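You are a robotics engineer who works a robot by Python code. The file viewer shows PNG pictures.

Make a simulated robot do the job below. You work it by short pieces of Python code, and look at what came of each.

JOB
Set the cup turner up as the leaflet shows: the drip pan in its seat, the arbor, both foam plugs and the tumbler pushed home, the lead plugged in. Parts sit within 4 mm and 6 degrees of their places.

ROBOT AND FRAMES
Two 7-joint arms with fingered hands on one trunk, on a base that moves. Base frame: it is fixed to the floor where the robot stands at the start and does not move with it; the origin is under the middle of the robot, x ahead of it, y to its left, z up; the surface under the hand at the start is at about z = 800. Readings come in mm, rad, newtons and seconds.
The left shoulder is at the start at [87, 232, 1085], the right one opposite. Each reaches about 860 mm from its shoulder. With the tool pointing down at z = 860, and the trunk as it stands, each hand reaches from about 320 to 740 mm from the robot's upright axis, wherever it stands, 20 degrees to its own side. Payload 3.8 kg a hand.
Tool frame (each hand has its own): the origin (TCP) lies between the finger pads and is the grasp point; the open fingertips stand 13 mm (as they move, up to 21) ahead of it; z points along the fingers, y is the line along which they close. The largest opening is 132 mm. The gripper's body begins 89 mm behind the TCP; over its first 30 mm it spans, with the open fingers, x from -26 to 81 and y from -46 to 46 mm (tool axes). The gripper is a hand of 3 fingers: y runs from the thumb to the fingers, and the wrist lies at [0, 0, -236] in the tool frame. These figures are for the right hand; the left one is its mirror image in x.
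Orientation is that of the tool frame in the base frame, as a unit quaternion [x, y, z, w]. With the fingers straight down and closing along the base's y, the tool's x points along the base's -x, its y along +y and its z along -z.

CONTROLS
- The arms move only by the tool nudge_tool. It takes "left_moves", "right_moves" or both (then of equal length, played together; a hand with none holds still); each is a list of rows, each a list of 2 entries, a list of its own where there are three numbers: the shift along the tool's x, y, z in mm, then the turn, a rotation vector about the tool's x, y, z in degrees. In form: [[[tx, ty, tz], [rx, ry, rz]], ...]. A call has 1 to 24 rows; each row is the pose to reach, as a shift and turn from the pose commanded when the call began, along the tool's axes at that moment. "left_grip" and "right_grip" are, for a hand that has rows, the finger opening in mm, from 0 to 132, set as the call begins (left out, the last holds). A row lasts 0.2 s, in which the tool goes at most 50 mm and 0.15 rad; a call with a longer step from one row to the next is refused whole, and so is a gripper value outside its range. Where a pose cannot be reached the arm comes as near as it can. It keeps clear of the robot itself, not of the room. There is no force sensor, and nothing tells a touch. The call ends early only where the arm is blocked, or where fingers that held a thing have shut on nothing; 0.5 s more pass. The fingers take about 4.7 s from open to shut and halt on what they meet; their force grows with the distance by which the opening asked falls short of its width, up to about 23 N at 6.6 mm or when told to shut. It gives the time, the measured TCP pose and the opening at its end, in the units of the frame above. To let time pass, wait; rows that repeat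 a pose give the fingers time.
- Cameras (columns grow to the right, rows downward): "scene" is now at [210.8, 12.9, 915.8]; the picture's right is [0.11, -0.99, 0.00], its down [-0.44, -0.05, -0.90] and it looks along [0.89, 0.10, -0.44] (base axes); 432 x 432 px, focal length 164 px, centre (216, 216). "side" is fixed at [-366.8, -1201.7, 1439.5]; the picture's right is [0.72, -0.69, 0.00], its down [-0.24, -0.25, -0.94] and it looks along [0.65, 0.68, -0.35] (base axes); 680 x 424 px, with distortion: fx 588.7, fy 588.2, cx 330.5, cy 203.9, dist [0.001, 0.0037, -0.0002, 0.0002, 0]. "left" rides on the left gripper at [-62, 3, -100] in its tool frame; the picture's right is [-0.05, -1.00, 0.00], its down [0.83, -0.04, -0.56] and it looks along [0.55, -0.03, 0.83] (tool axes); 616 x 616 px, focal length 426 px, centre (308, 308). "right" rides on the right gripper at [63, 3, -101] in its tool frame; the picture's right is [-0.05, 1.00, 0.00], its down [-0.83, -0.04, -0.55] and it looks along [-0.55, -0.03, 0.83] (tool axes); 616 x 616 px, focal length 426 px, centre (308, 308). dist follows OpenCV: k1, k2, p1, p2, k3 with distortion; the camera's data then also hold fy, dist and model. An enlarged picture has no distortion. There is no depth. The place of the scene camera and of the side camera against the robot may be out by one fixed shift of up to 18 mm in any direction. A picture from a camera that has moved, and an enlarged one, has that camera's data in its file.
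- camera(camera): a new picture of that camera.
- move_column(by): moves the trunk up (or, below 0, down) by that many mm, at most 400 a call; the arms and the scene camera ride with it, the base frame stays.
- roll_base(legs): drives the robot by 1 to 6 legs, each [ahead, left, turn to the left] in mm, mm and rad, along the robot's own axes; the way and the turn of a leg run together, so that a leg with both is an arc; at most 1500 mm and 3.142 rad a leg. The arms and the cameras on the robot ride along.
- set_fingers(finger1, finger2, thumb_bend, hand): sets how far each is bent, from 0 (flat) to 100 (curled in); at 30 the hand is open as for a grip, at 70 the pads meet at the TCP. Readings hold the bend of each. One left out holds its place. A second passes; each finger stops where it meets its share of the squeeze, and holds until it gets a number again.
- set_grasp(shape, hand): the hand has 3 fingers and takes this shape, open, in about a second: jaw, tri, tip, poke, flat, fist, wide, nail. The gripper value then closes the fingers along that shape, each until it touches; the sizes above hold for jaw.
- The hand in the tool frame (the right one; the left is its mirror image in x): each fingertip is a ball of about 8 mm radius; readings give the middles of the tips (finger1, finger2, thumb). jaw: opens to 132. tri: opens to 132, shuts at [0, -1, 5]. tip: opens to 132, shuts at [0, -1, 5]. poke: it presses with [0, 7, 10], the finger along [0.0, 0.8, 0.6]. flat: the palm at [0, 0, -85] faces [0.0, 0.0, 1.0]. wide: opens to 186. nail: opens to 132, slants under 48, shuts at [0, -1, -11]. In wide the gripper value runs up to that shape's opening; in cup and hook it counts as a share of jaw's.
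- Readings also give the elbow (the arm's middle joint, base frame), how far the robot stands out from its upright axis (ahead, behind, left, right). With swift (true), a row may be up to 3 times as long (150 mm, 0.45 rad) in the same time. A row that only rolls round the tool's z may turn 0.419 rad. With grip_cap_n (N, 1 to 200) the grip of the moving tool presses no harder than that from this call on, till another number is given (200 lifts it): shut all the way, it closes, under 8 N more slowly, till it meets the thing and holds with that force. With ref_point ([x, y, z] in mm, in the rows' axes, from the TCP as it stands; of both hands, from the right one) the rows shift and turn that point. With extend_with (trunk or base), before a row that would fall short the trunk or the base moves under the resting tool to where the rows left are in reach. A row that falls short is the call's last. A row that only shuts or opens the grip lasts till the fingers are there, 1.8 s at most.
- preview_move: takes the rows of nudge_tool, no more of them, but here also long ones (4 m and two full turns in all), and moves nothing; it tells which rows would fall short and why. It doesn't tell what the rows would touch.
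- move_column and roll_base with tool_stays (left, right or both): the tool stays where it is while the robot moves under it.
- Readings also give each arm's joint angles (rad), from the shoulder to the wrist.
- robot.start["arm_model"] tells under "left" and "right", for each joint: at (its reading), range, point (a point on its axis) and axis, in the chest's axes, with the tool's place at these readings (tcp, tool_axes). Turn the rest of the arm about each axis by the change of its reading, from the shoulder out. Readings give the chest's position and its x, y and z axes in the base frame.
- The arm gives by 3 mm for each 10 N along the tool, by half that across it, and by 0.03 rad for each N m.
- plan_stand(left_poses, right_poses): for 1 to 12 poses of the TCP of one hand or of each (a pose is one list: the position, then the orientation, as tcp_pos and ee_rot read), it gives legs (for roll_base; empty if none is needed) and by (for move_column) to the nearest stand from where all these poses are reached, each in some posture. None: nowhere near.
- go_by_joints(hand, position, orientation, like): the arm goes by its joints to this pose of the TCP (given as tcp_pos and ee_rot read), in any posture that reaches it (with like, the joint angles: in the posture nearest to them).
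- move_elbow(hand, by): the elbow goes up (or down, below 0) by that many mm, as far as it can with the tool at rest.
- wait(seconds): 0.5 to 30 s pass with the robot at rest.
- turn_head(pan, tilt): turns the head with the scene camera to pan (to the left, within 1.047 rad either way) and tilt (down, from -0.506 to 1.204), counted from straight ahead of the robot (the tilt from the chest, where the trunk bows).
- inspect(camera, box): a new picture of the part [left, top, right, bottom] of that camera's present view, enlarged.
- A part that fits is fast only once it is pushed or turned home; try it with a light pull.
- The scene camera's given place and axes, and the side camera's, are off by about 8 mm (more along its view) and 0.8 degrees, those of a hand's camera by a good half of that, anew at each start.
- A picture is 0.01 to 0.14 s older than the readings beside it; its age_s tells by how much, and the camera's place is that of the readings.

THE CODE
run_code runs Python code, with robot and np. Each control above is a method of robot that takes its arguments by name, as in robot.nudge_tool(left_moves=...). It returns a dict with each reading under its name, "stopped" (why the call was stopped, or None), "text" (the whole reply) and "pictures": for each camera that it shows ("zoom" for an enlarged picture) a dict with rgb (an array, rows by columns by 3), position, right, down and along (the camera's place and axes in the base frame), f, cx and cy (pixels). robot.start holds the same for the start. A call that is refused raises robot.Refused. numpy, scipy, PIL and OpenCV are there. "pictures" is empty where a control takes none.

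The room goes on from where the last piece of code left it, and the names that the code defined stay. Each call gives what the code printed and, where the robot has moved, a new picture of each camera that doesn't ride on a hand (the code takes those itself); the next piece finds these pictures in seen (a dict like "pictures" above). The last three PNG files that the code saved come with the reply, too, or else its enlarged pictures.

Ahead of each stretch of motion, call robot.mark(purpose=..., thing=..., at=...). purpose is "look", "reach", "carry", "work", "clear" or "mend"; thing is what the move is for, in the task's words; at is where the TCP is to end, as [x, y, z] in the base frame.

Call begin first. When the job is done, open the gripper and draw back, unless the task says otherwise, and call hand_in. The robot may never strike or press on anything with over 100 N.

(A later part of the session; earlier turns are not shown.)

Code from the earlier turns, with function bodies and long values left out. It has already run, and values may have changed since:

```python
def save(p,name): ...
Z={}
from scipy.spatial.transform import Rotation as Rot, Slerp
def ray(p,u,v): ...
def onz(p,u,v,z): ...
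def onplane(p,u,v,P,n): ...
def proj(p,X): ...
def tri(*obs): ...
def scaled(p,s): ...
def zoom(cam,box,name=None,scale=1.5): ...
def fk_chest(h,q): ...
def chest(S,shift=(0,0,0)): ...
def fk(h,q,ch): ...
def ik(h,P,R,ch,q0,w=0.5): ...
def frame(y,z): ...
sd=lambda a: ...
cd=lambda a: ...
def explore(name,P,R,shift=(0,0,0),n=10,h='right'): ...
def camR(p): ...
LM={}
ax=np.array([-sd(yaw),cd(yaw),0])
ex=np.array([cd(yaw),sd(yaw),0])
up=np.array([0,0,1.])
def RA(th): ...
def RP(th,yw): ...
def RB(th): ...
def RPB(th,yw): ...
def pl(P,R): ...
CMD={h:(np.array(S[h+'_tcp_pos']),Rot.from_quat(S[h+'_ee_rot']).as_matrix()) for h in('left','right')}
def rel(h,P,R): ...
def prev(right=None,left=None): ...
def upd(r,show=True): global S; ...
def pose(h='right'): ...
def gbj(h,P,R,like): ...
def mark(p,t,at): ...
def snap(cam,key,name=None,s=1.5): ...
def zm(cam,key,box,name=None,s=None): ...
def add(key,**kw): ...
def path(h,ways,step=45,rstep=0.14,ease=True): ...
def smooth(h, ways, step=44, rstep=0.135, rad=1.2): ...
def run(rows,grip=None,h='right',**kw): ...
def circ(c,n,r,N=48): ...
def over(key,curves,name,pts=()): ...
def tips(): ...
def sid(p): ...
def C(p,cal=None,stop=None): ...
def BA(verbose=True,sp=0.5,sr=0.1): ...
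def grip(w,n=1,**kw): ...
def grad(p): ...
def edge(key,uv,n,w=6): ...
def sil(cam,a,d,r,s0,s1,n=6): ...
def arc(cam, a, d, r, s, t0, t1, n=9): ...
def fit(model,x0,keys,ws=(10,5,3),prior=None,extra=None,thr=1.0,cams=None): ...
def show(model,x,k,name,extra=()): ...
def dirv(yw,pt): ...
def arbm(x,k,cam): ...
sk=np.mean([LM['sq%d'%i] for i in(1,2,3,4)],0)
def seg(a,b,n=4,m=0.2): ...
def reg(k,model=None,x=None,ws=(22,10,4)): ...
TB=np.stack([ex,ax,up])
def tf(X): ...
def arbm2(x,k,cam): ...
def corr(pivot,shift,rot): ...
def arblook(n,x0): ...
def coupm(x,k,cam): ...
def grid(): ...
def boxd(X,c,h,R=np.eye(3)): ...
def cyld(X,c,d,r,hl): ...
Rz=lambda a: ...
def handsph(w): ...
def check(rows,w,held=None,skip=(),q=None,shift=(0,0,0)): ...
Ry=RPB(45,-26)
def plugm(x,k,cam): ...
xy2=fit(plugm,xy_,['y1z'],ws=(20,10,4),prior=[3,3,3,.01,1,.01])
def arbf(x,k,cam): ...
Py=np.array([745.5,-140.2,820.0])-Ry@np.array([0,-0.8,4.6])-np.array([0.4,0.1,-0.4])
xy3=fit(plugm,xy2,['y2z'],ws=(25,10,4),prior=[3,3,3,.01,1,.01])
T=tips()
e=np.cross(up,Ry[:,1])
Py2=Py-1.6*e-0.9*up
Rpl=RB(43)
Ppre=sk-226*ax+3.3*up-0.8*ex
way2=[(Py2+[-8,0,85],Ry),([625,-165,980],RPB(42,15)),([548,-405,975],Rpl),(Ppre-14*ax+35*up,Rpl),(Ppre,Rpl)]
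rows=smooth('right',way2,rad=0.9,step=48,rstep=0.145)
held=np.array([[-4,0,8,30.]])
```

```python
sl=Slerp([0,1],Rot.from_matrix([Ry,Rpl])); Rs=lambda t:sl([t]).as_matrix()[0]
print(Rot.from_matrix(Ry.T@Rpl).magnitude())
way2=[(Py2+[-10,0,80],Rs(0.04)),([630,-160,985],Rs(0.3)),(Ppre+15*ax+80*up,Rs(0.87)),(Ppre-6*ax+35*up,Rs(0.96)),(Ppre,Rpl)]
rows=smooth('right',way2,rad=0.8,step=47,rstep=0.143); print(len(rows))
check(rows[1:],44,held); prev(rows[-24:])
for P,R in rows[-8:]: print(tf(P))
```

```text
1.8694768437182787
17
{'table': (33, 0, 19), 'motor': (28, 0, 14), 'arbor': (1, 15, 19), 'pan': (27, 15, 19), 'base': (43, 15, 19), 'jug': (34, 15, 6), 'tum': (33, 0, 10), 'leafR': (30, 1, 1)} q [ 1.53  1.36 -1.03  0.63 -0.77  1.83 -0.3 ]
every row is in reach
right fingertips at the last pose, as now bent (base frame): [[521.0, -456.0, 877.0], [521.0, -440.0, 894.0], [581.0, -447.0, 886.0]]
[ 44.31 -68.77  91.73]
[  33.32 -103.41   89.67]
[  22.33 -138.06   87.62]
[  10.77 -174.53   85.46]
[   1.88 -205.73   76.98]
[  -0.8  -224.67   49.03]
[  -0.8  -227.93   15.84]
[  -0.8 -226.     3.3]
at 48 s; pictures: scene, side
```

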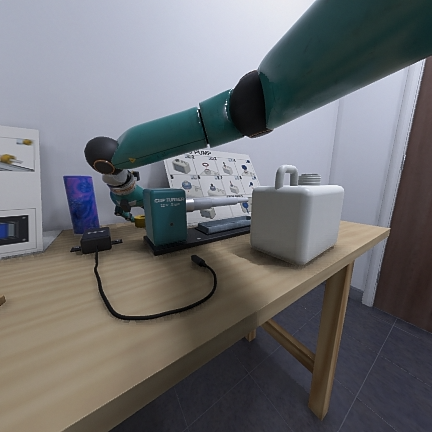

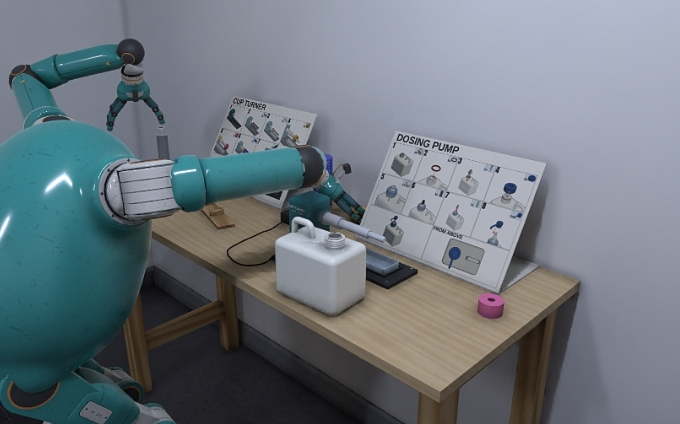

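```python
rows=smooth('right',way2,rad=0.95,step=40,rstep=0.125); print(len(rows))
mark('carry','yellow foam plug',Ppre)
run(rows)
def pl_look(n,cbox=[175,165,260,250]):
    snap('right',n,'l1.png'); zm('right',n+'z',[190,150,450,410]); zm('scene',n+'c',cbox,'l2.png'); zm('side',n+'s',[310,190,430,265],'l3.png')
pl_look('y4')
```

```text
19
t 52.2 stopped None R [549.8, -450.2, 888.6] w 44.0 q [1.52, 1.356, -1.004, 0.637, -0.778, 1.824, -0.297] elb [287.7, -489.9, 1059.6] chest [42.3, 0.3, 1067.8] base [3.5, -5.1, 0.005]
  err [-1.28  0.57 -0.2 ] [ 0.   -0.1  -0.09] tips [[12.1, 28.9, 4.9], [-11.1, 29.4, 5.1], [-0.3, -29.3, 4.3]]
at 52 s; pictures: scene, side, l1.png, l2.png, l3.png
```

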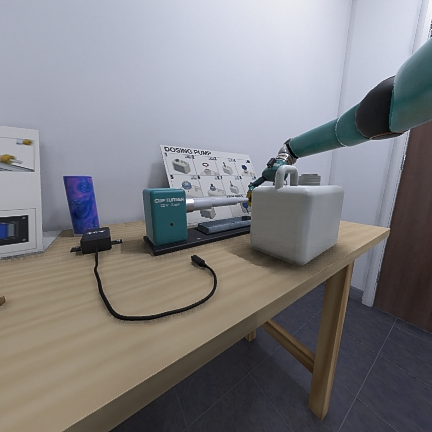

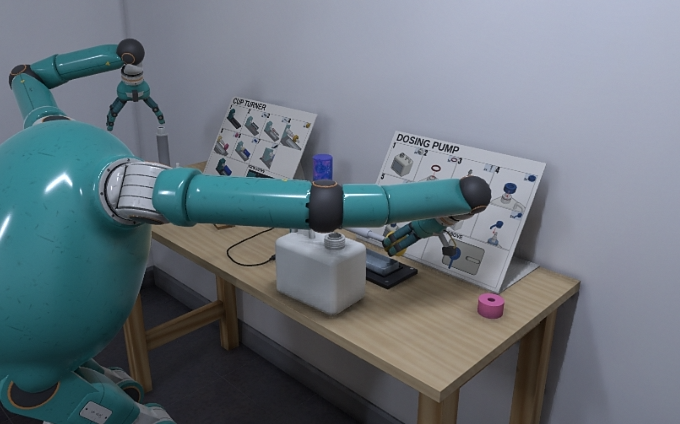

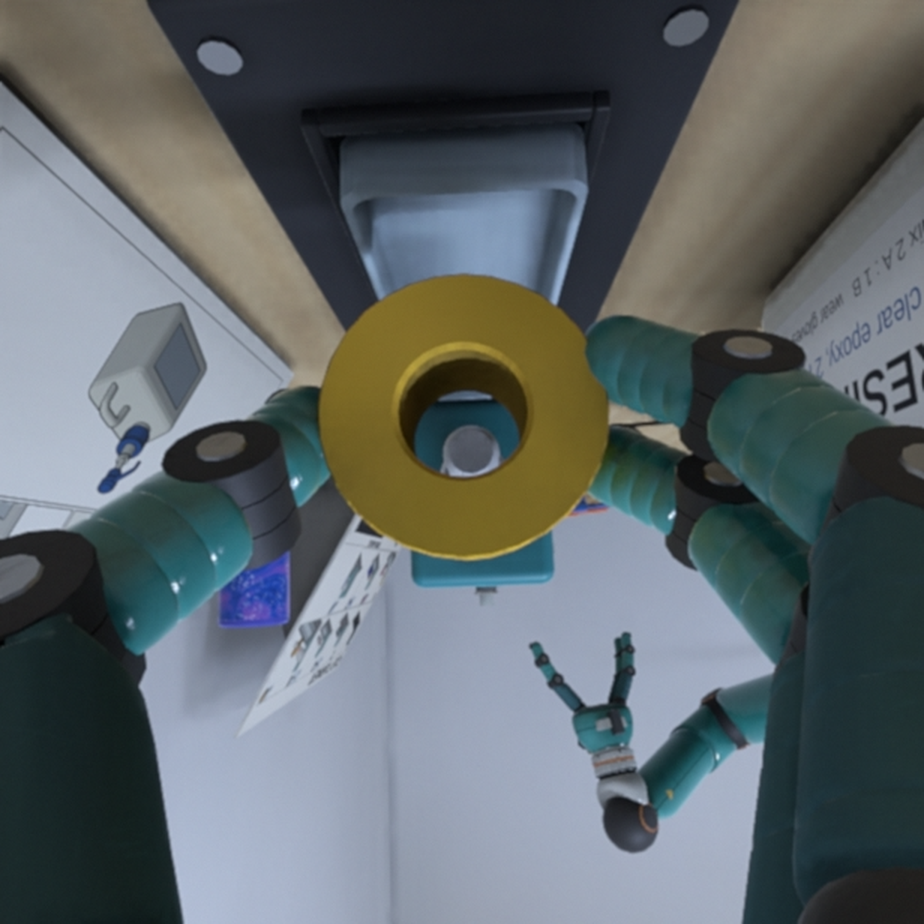

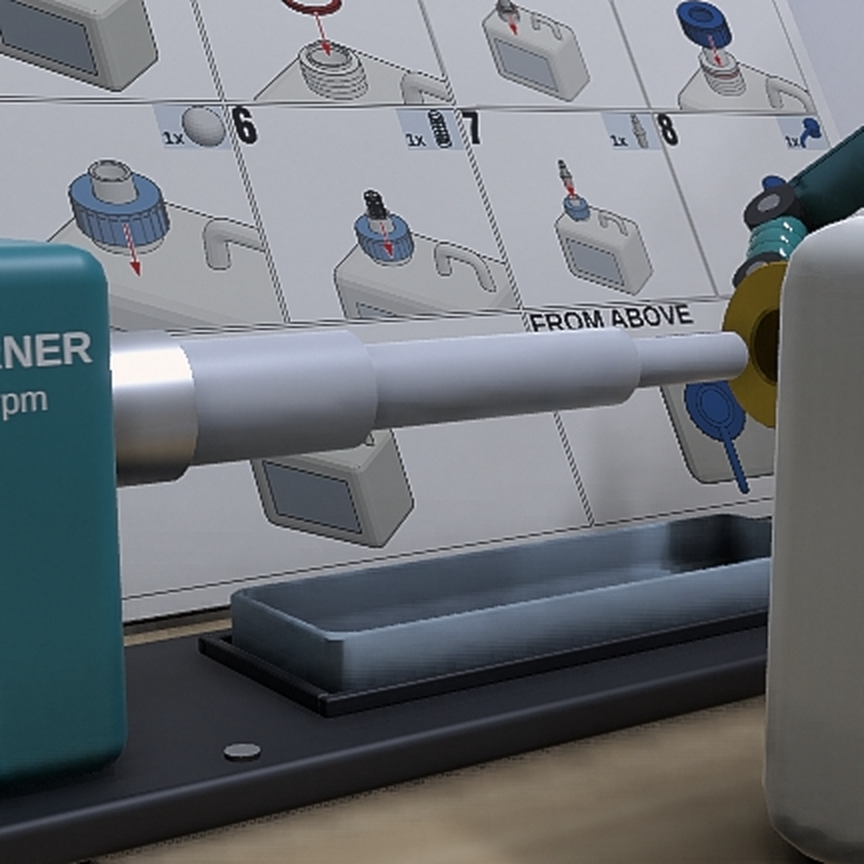

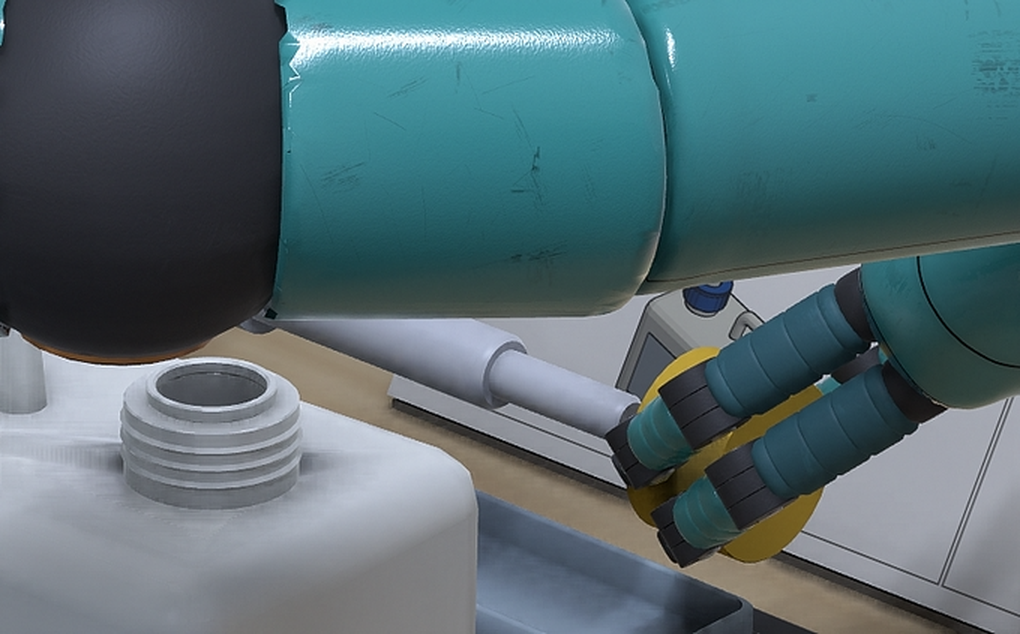

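```python
PR,PH,PL_=25.34,11.33,30.0
def plugh(x,k,cam):
    c=x[:3]; d=dirv(x[3],x[4])   # c: rear face
    if Z[k]['cam']=='right': return arc(cam,c,d,PR,0,120,240,11)+arc(cam,c,d,PR,0,-90,-60,3)+arc(cam,c,d,PR,0,60,90,3)+[circ(c+d*1.0,d,PH+.07,20)]+arc(cam,c,d,PH+.07,PL_-1,100,260,11)
    return arc(cam,c,d,PR,PL_,115,160,5)+arc(cam,c,d,PR,PL_,205,245,5)
xp=fit(plugh,np.r_[sk-232*ax-1*ex,1.55,0],['y4z'],ws=(25,12,5,3),prior=[3,3,3,3,3])
print('rear',tf(xp[:3]),'front',tf(xp[:3]+30*dirv(*xp[3:])))
tipm=lambda x,k,cam:arc(cam,x,ax,7.05,2,100,260,11)
xt=fit(tipm,sk-185*ax,['y4z'],ws=(14,6,3),prior=[3,.1,3]); print('tip',tf(xt))
show(plugh,xp,'y4z','l1.png',tipm(xt,0,C('y4z')['position']))
zm('scene','y4cz',[228,183,262,217]); reg('y4c',ws=(10,4))
show(plugh,xp,'y4cz','l2.png',[circ(sk-183*ax,ax,7.05)])
P,R=pose(); print('camera',tf(C('y4z')['position']),'tcp',tf(P))
p=C('y4'); print(proj(p,LM['screw2']),proj(p,LM['screw3']))
```

```text
fit [ 552.4  -459.02  886.01    1.18   -0.19] {'y4z': 0.03}
rear [   0.29 -234.29    0.51] front [   0.49 -204.29    0.41]
fit [ 550.73 -409.76  884.4 ] {'y4z': 0.03}
tip [  -0.04 -185.     -1.1 ]
fit [0.44 0.39 0.03] {'y4c': 0.08}
camera [  -2.63 -342.72   27.12] tcp [  -2.06 -225.4     3.1 ]
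[684.75  34.73] [219.94  64.19]
at 52 s; pictures: l1.png, l2.png
```

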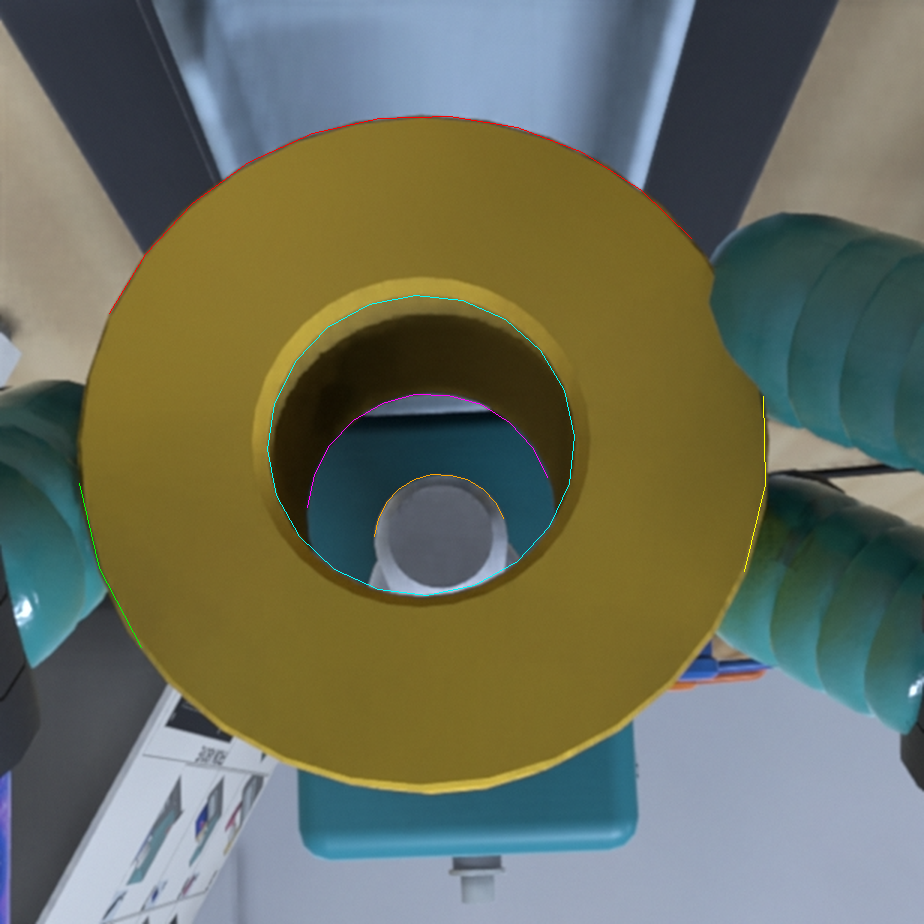

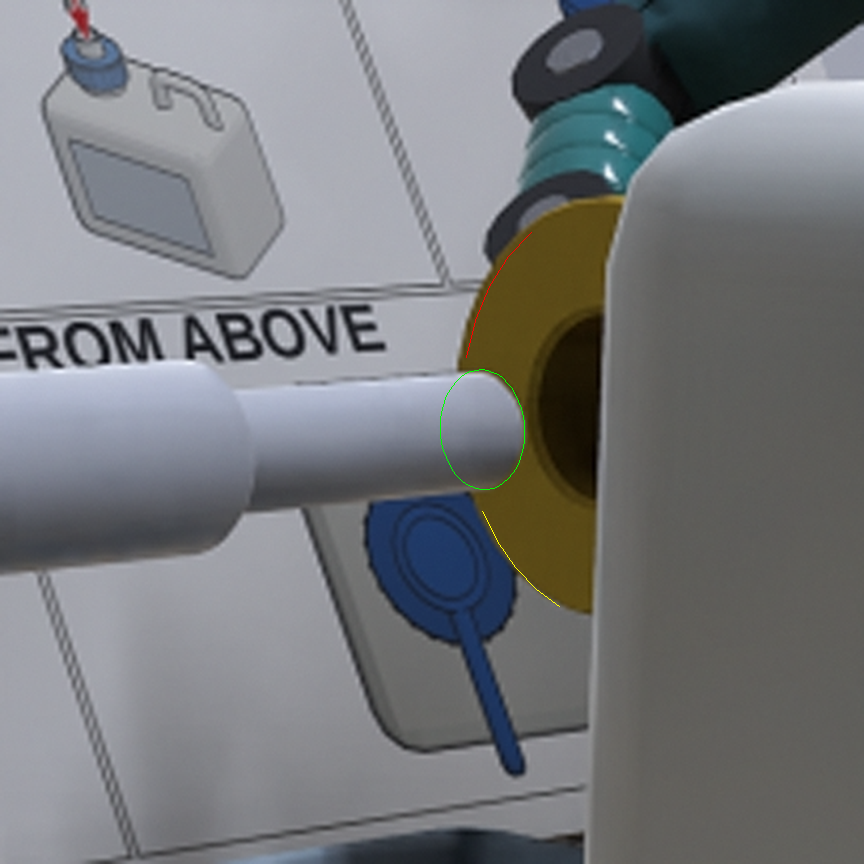

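```python
g=corr(xp[:3],[-0.4,58,-1.1],[0.1,0,0.3])
mark('work','yellow foam plug',sk-72*ax+3*up)
run(smooth('right',[g],step=14,rad=0.7))
pl_look('y5')
xp=fit(plugh,np.r_[sk-176*ax,1.55,0],['y5z'],ws=(25,12,5,3),prior=[3,3,3,3,3])
print('rear',tf(xp[:3]),'front',tf(xp[:3]+30*dirv(*xp[3:])))
xt=fit(tipm,sk-185*ax,['y5z'],ws=(20,8,3),prior=[3,.1,3]); print('tip',tf(xt))
show(plugh,xp,'y5z','l1.png',tipm(xt,0,C('y5z')['position']))
```

```text
t 53.9 stopped None R [548.7, -392.3, 886.9] w 44.0 q [1.464, 1.461, -1.026, 1.016, -0.682, 1.597, -0.134] elb [262.5, -510.5, 1069.9] chest [42.4, 0.3, 1067.7] base [3.5, -5.1, 0.005]
  err [-0.37  0.51 -0.81] [-0.2  -0.07 -0.29] tips [[12.1, 28.9, 4.9], [-11.1, 29.4, 5.1], [-0.3, -29.3, 4.3]]
fit [ 550.33 -400.61  885.01    1.45   -0.32] {'y5z': 0.05}
rear [  -0.19 -175.84   -0.49] front [  -0.14 -145.84   -0.65]
fit [ 550.79 -409.76  884.74] {'y5z': 0.02}
tip [   0.02 -185.     -0.76]
at 54 s; pictures: scene, side, l2.png, l3.png, l1.png
```

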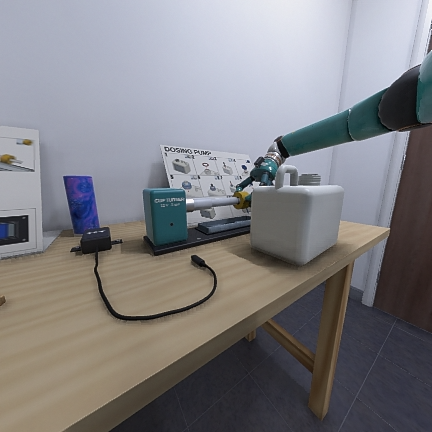

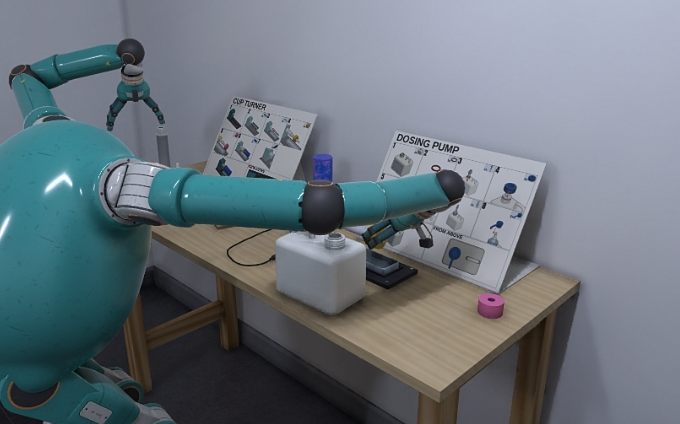

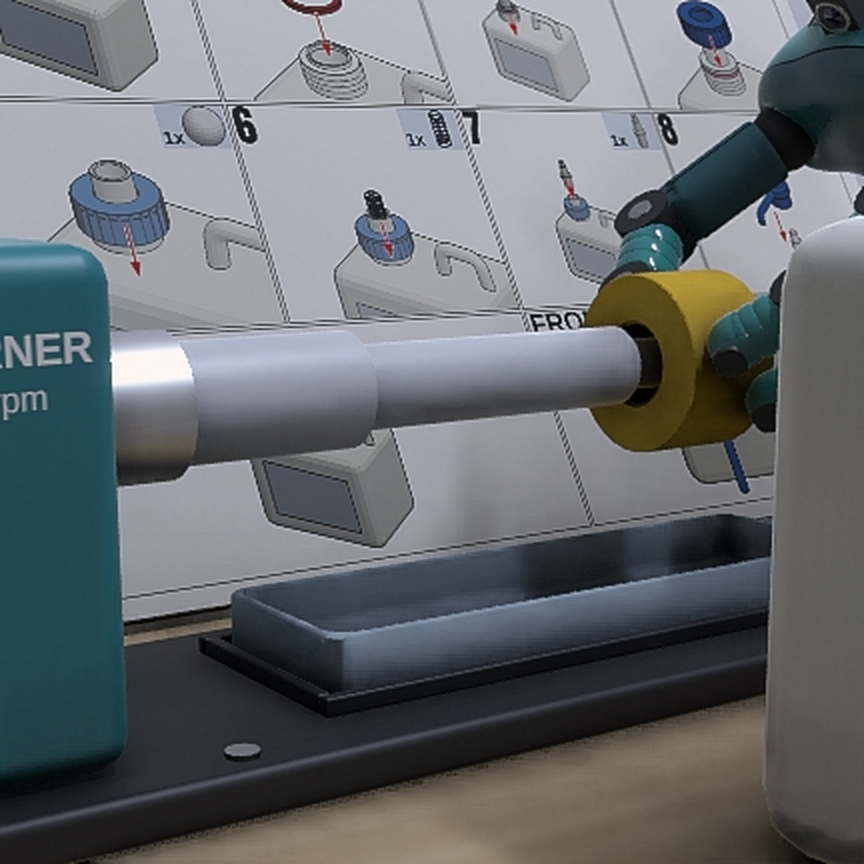

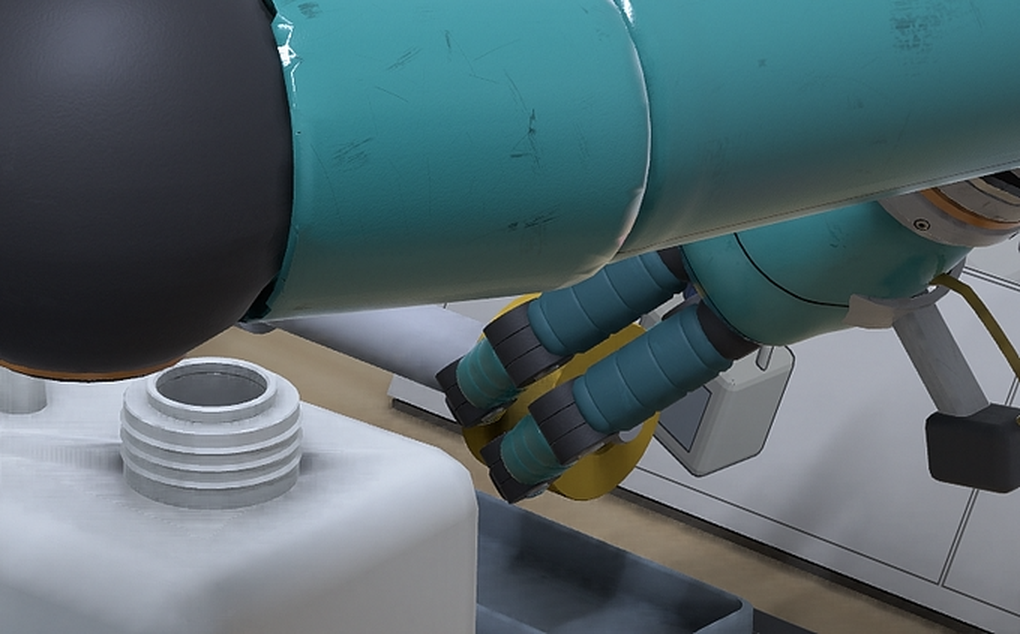

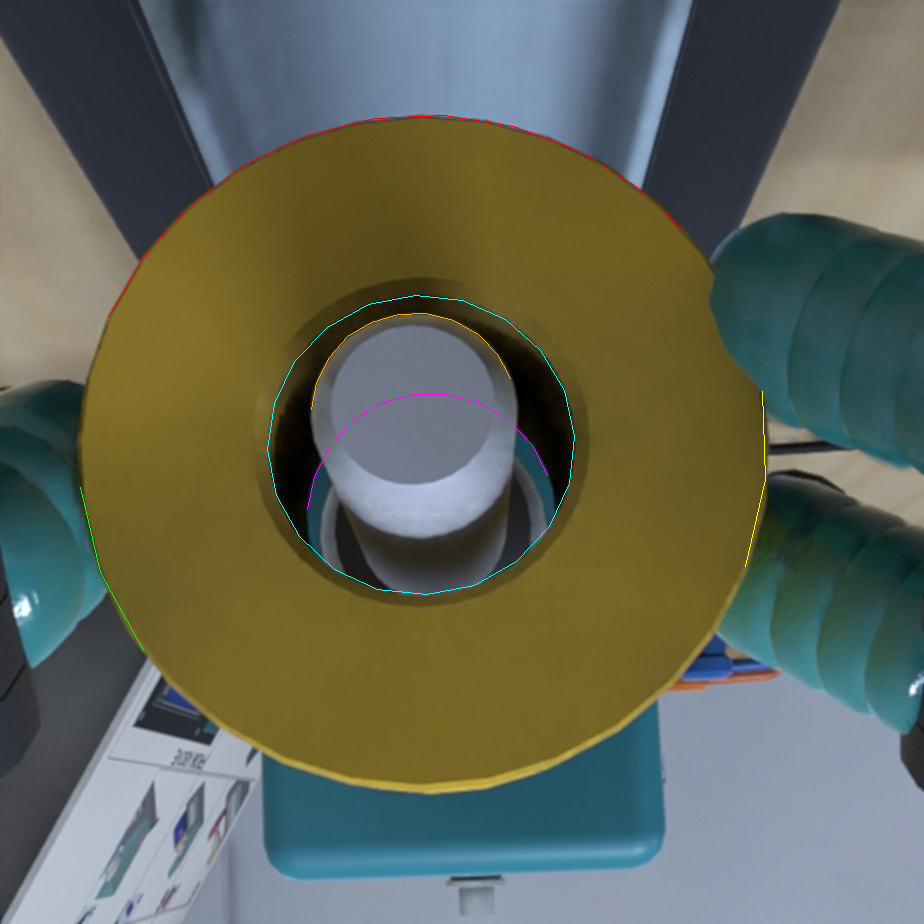

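```python
def lag(): return TB@(pose()[0]-CMD['right'][0])
run([corr(sk,[0.1,s,-0.1],[0,0,0]) for s in(4,9,15,22)])
print(lag())
if lag()[1]>-2.5:
    run([corr(sk,[0,s,0],[0,0,0]) for s in(6,16,28,40,52,60)]); print(lag())
pl_look('y6')
xp=fit(plugh,np.r_[pose()[0]-9*ax-2.5*up+1.5*ex,1.55,0],['y6z'],ws=(25,12,5,3),prior=[3,3,3,.3,.3])
print('rear',tf(xp[:3]),'front',tf(xp[:3]+30*dirv(*xp[3:])))
```

```text
t 55.2 stopped None R [546.9, -370.8, 888.8] w 44.0 q [1.456, 1.475, -1.019, 1.11, -0.679, 1.536, -0.082] elb [257.4, -513.9, 1070.7] chest [42.4, 0.2, 1067.7] base [3.5, -5.1, 0.005]
  err [-1.67  0.01  1.19] [-0.2  -0.07 -0.29] tips [[12.1, 28.9, 4.9], [-11.1, 29.4, 5.1], [-0.3, -29.3, 4.3]]
[-1.67  0.06  1.19]
t 56.7 stopped None R [546.7, -310.5, 887.2] w 43.8 q [1.454, 1.48, -1.005, 1.321, -0.696, 1.384, 0.058] elb [254.5, -515.0, 1074.6] chest [42.4, 0.3, 1067.7] base [3.5, -5.1, 0.005]
  err [-0.25  0.34 -0.41] [-0.2  -0.07 -0.29] tips [[12.1, 28.9, 4.9], [-11.1, 29.4, 5.1], [-0.3, -29.3, 4.3]]
[-0.24  0.34 -0.41]
fit [ 547.87 -319.    883.9     1.29    2.55] {'y6z': 0.14}
rear [ -0.45 -94.19  -1.6 ] front [ -0.31 -64.22  -0.26]
at 57 s; pictures: scene, side, l1.png, l2.png, l3.png
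```

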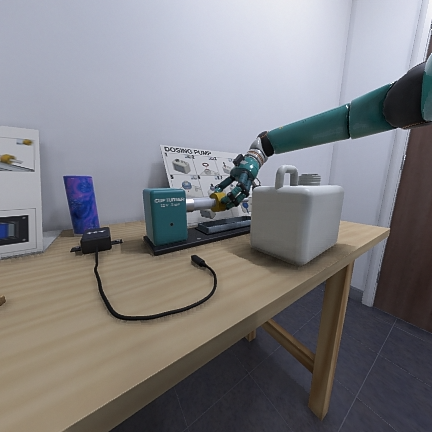

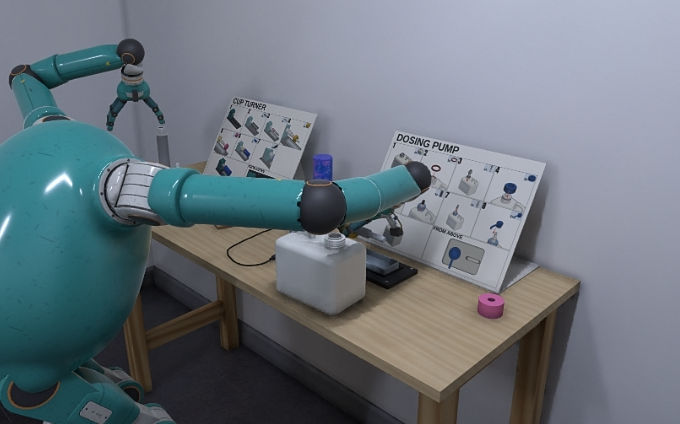

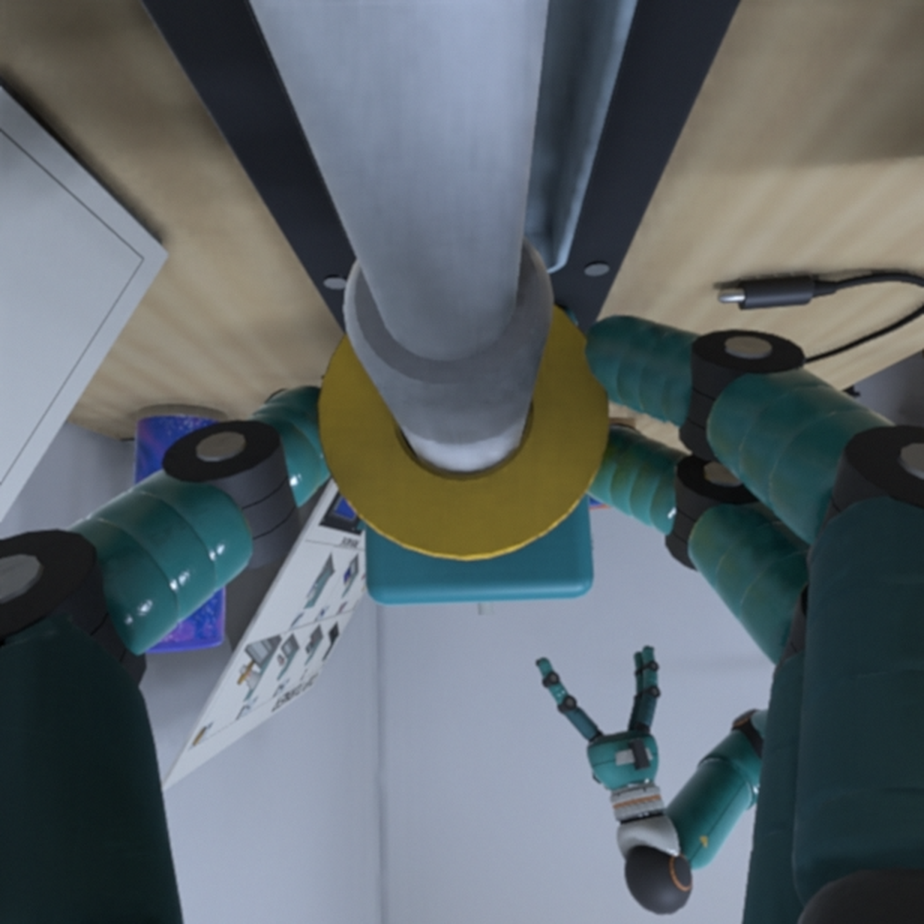

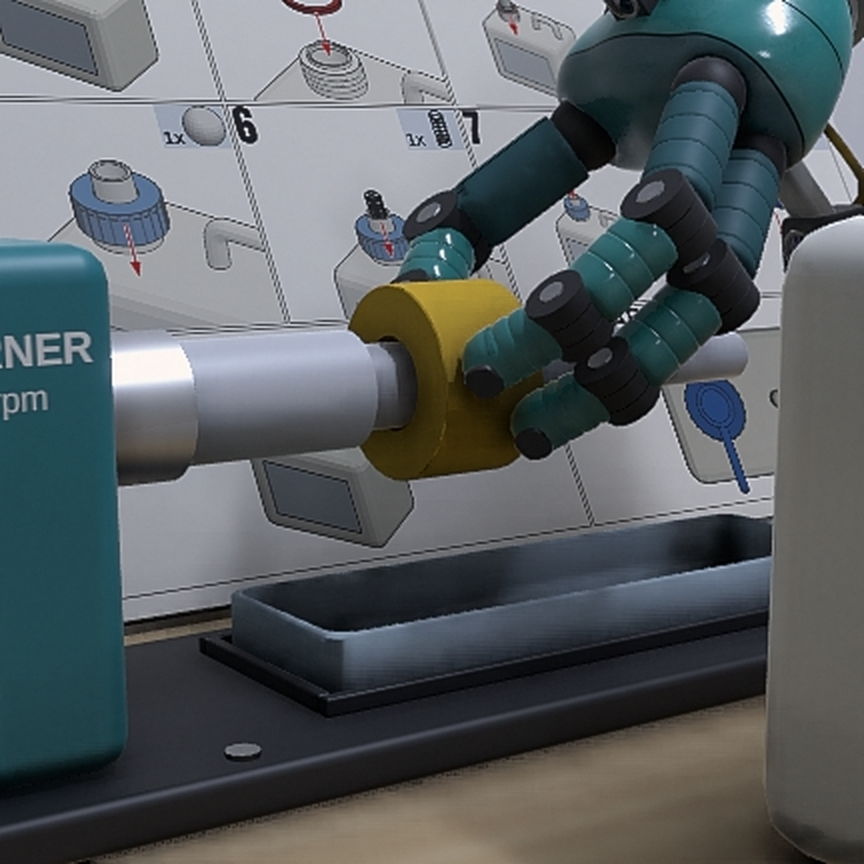

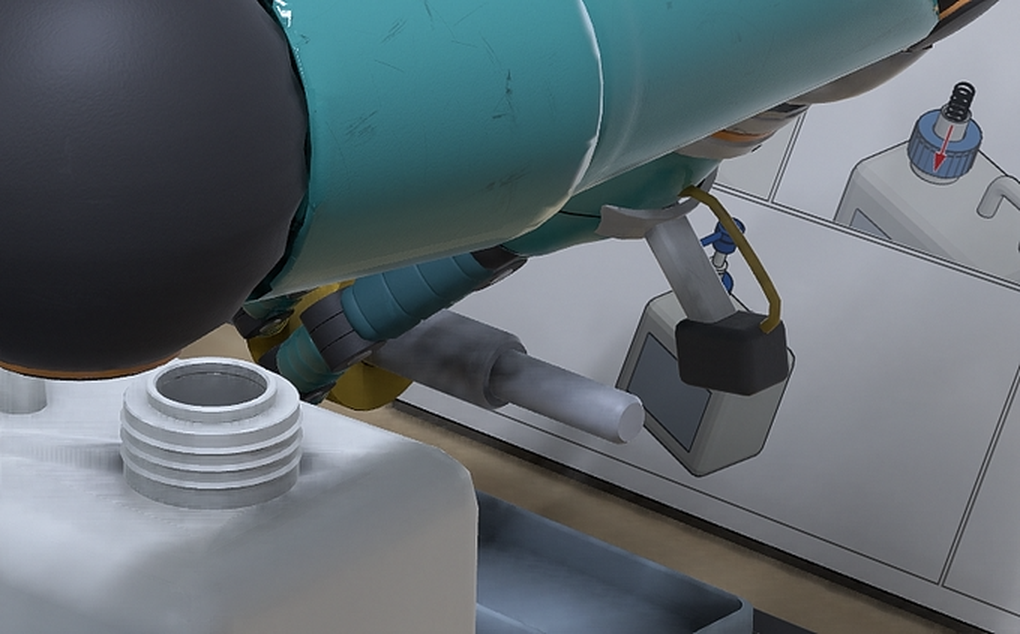

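```python
def ring(s,r,t0=-70,t1=70): return lambda x,k,cam: arc(cam,sk,ax,r,x[0],t0,t1,11)
def ymeas(n,s0):
    reg(n+'c',ws=(12,4))
    m=lambda x,k,cam: arc(cam,sk,ax,25.4,x[0],100,135,5)+arc(cam,sk,ax,25.4,x[0],-135,-100,5)+arc(cam,sk,ax,25.4,x[0],-70,70,9)
    return fit(m,[s0],[n+'c'],ws=(14,6,3))
ymeas('y6',-64)
run([corr(sk,[0,s,0],[0,0,0]) for s in(4,8,11,14,16.5)]); print(lag())
pl_look('y7'); ymeas('y7',-51); zm('scene','y7z',[195,185,235,225],'l3.png');
```

```text
fit [0.49 0.4  0.04] {'y6c': 0.09}
fit [-63.94] {'y6c': 0.43}
t 58.0 stopped None R [545.3, -297.9, 887.2] w 43.8 q [1.456, 1.477, -1.004, 1.361, -0.705, 1.353, 0.089] elb [256.2, -511.3, 1071.0] chest [42.5, -1.1, 1068.7] base [3.5, -5.1, 0.005]
  err [-1.2  -3.56 -0.41] [-0.2  -0.07 -0.29] tips [[12.1, 28.9, 4.9], [-11.1, 29.4, 5.1], [-0.3, -29.3, 4.3]]
[-1.3  -3.52 -0.41]
fit [0.64 0.45 0.03] {'y7c': 0.12}
fit [-50.91] {'y7c': 0.21}
at 58 s; pictures: scene, side, l1.png, l2.png, l3.png
```

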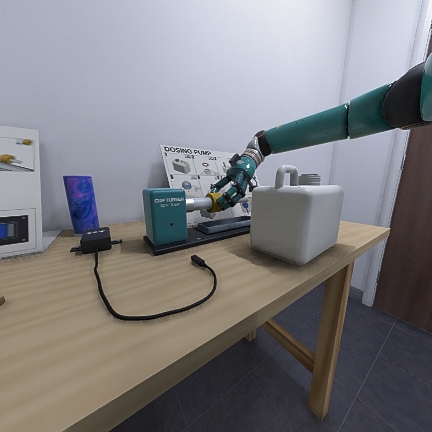

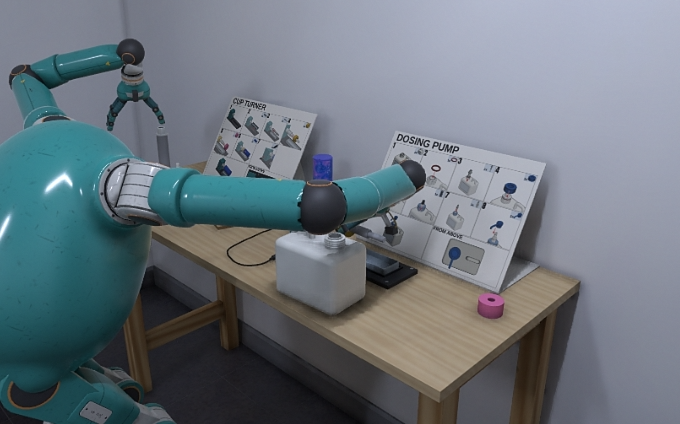

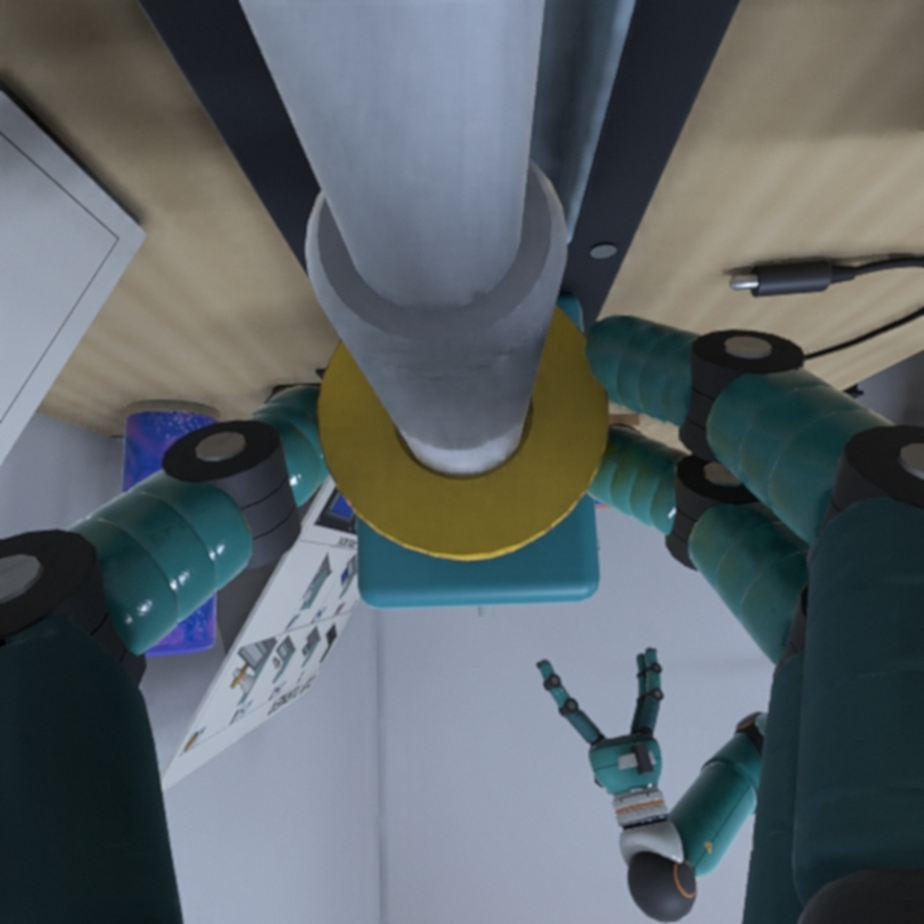

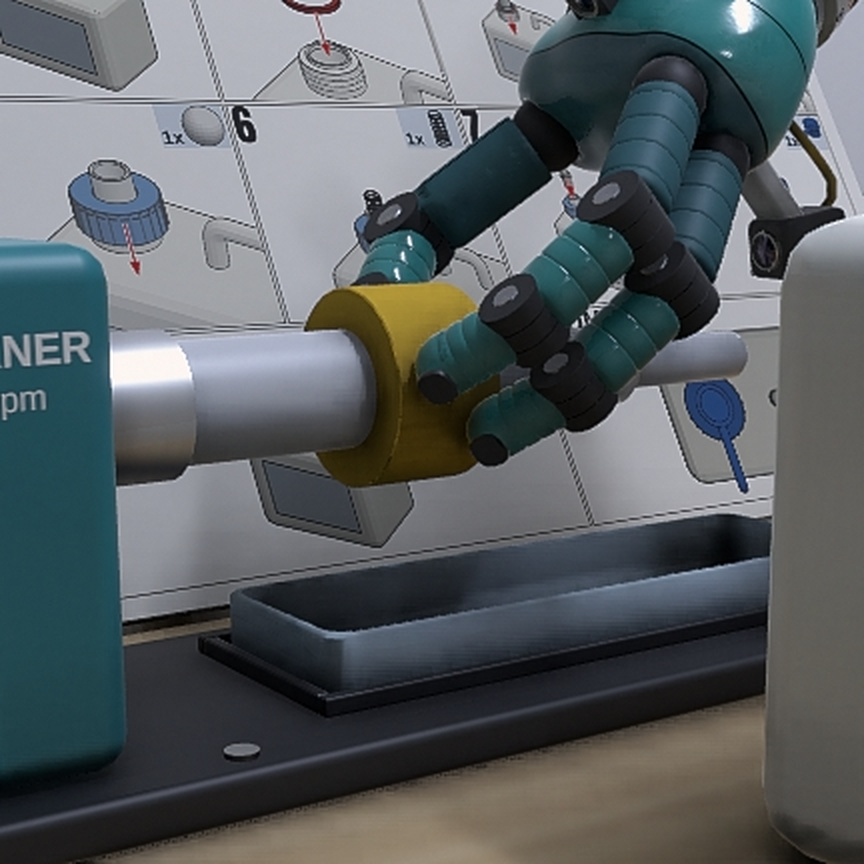

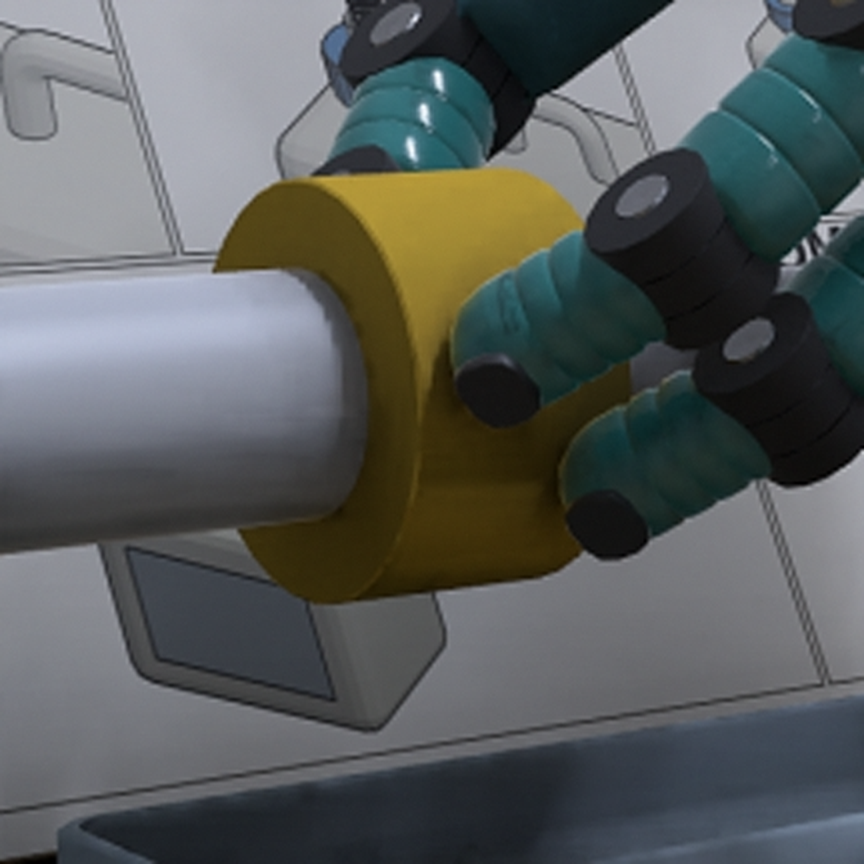

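```python
run([corr(sk,[0,s,0],[0,0,0]) for s in(2,)]); print(lag())
pl_look('y8'); ymeas('y8',-51)
run([corr(sk,[-0.5,s,0],[0,0,0]) for s in(-4,-7.3)]); print(lag())
pl_look('y9'); ymeas('y9',-51); zm('scene','y9z',[195,185,235,225],'l3.png');
```

```text
t 58.4 stopped None R [545.2, -297.6, 887.1] w 43.8 q [1.456, 1.478, -1.004, 1.365, -0.707, 1.349, 0.093] elb [256.2, -511.3, 1071.0] chest [42.6, -1.4, 1068.7] base [3.5, -5.2, 0.005]
  err [-1.25 -5.26 -0.51] [-0.35 -0.15 -0.5 ] tips [[12.1, 28.9, 4.9], [-11.1, 29.4, 5.1], [-0.3, -29.3, 4.3]]
[-1.39 -5.22 -0.51]
fit [0.68 0.48 0.03] {'y8c': 0.09}
fit [-50.72] {'y8c': 0.24}
t 59.2 stopped None R [545.2, -298.3, 886.9] w 43.7 q [1.45, 1.477, -1.0, 1.354, -0.702, 1.356, 0.08] elb [255.1, -514.9, 1072.5] chest [42.5, 0.4, 1069.7] base [3.5, -5.0, 0.005]
  err [-0.95  1.35 -0.71] [ 0.01 -0.13 -0.14] tips [[12.1, 28.9, 4.9], [-11.1, 29.4, 5.1], [-0.3, -29.3, 4.3]]
[-0.91  1.38 -0.71]
fit [0.54 0.46 0.03] {'y9c': 0.09}
fit [-50.51] {'y9c': 0.34}
at 59 s; pictures: scene, side, l1.png, l2.png, l3.png
```

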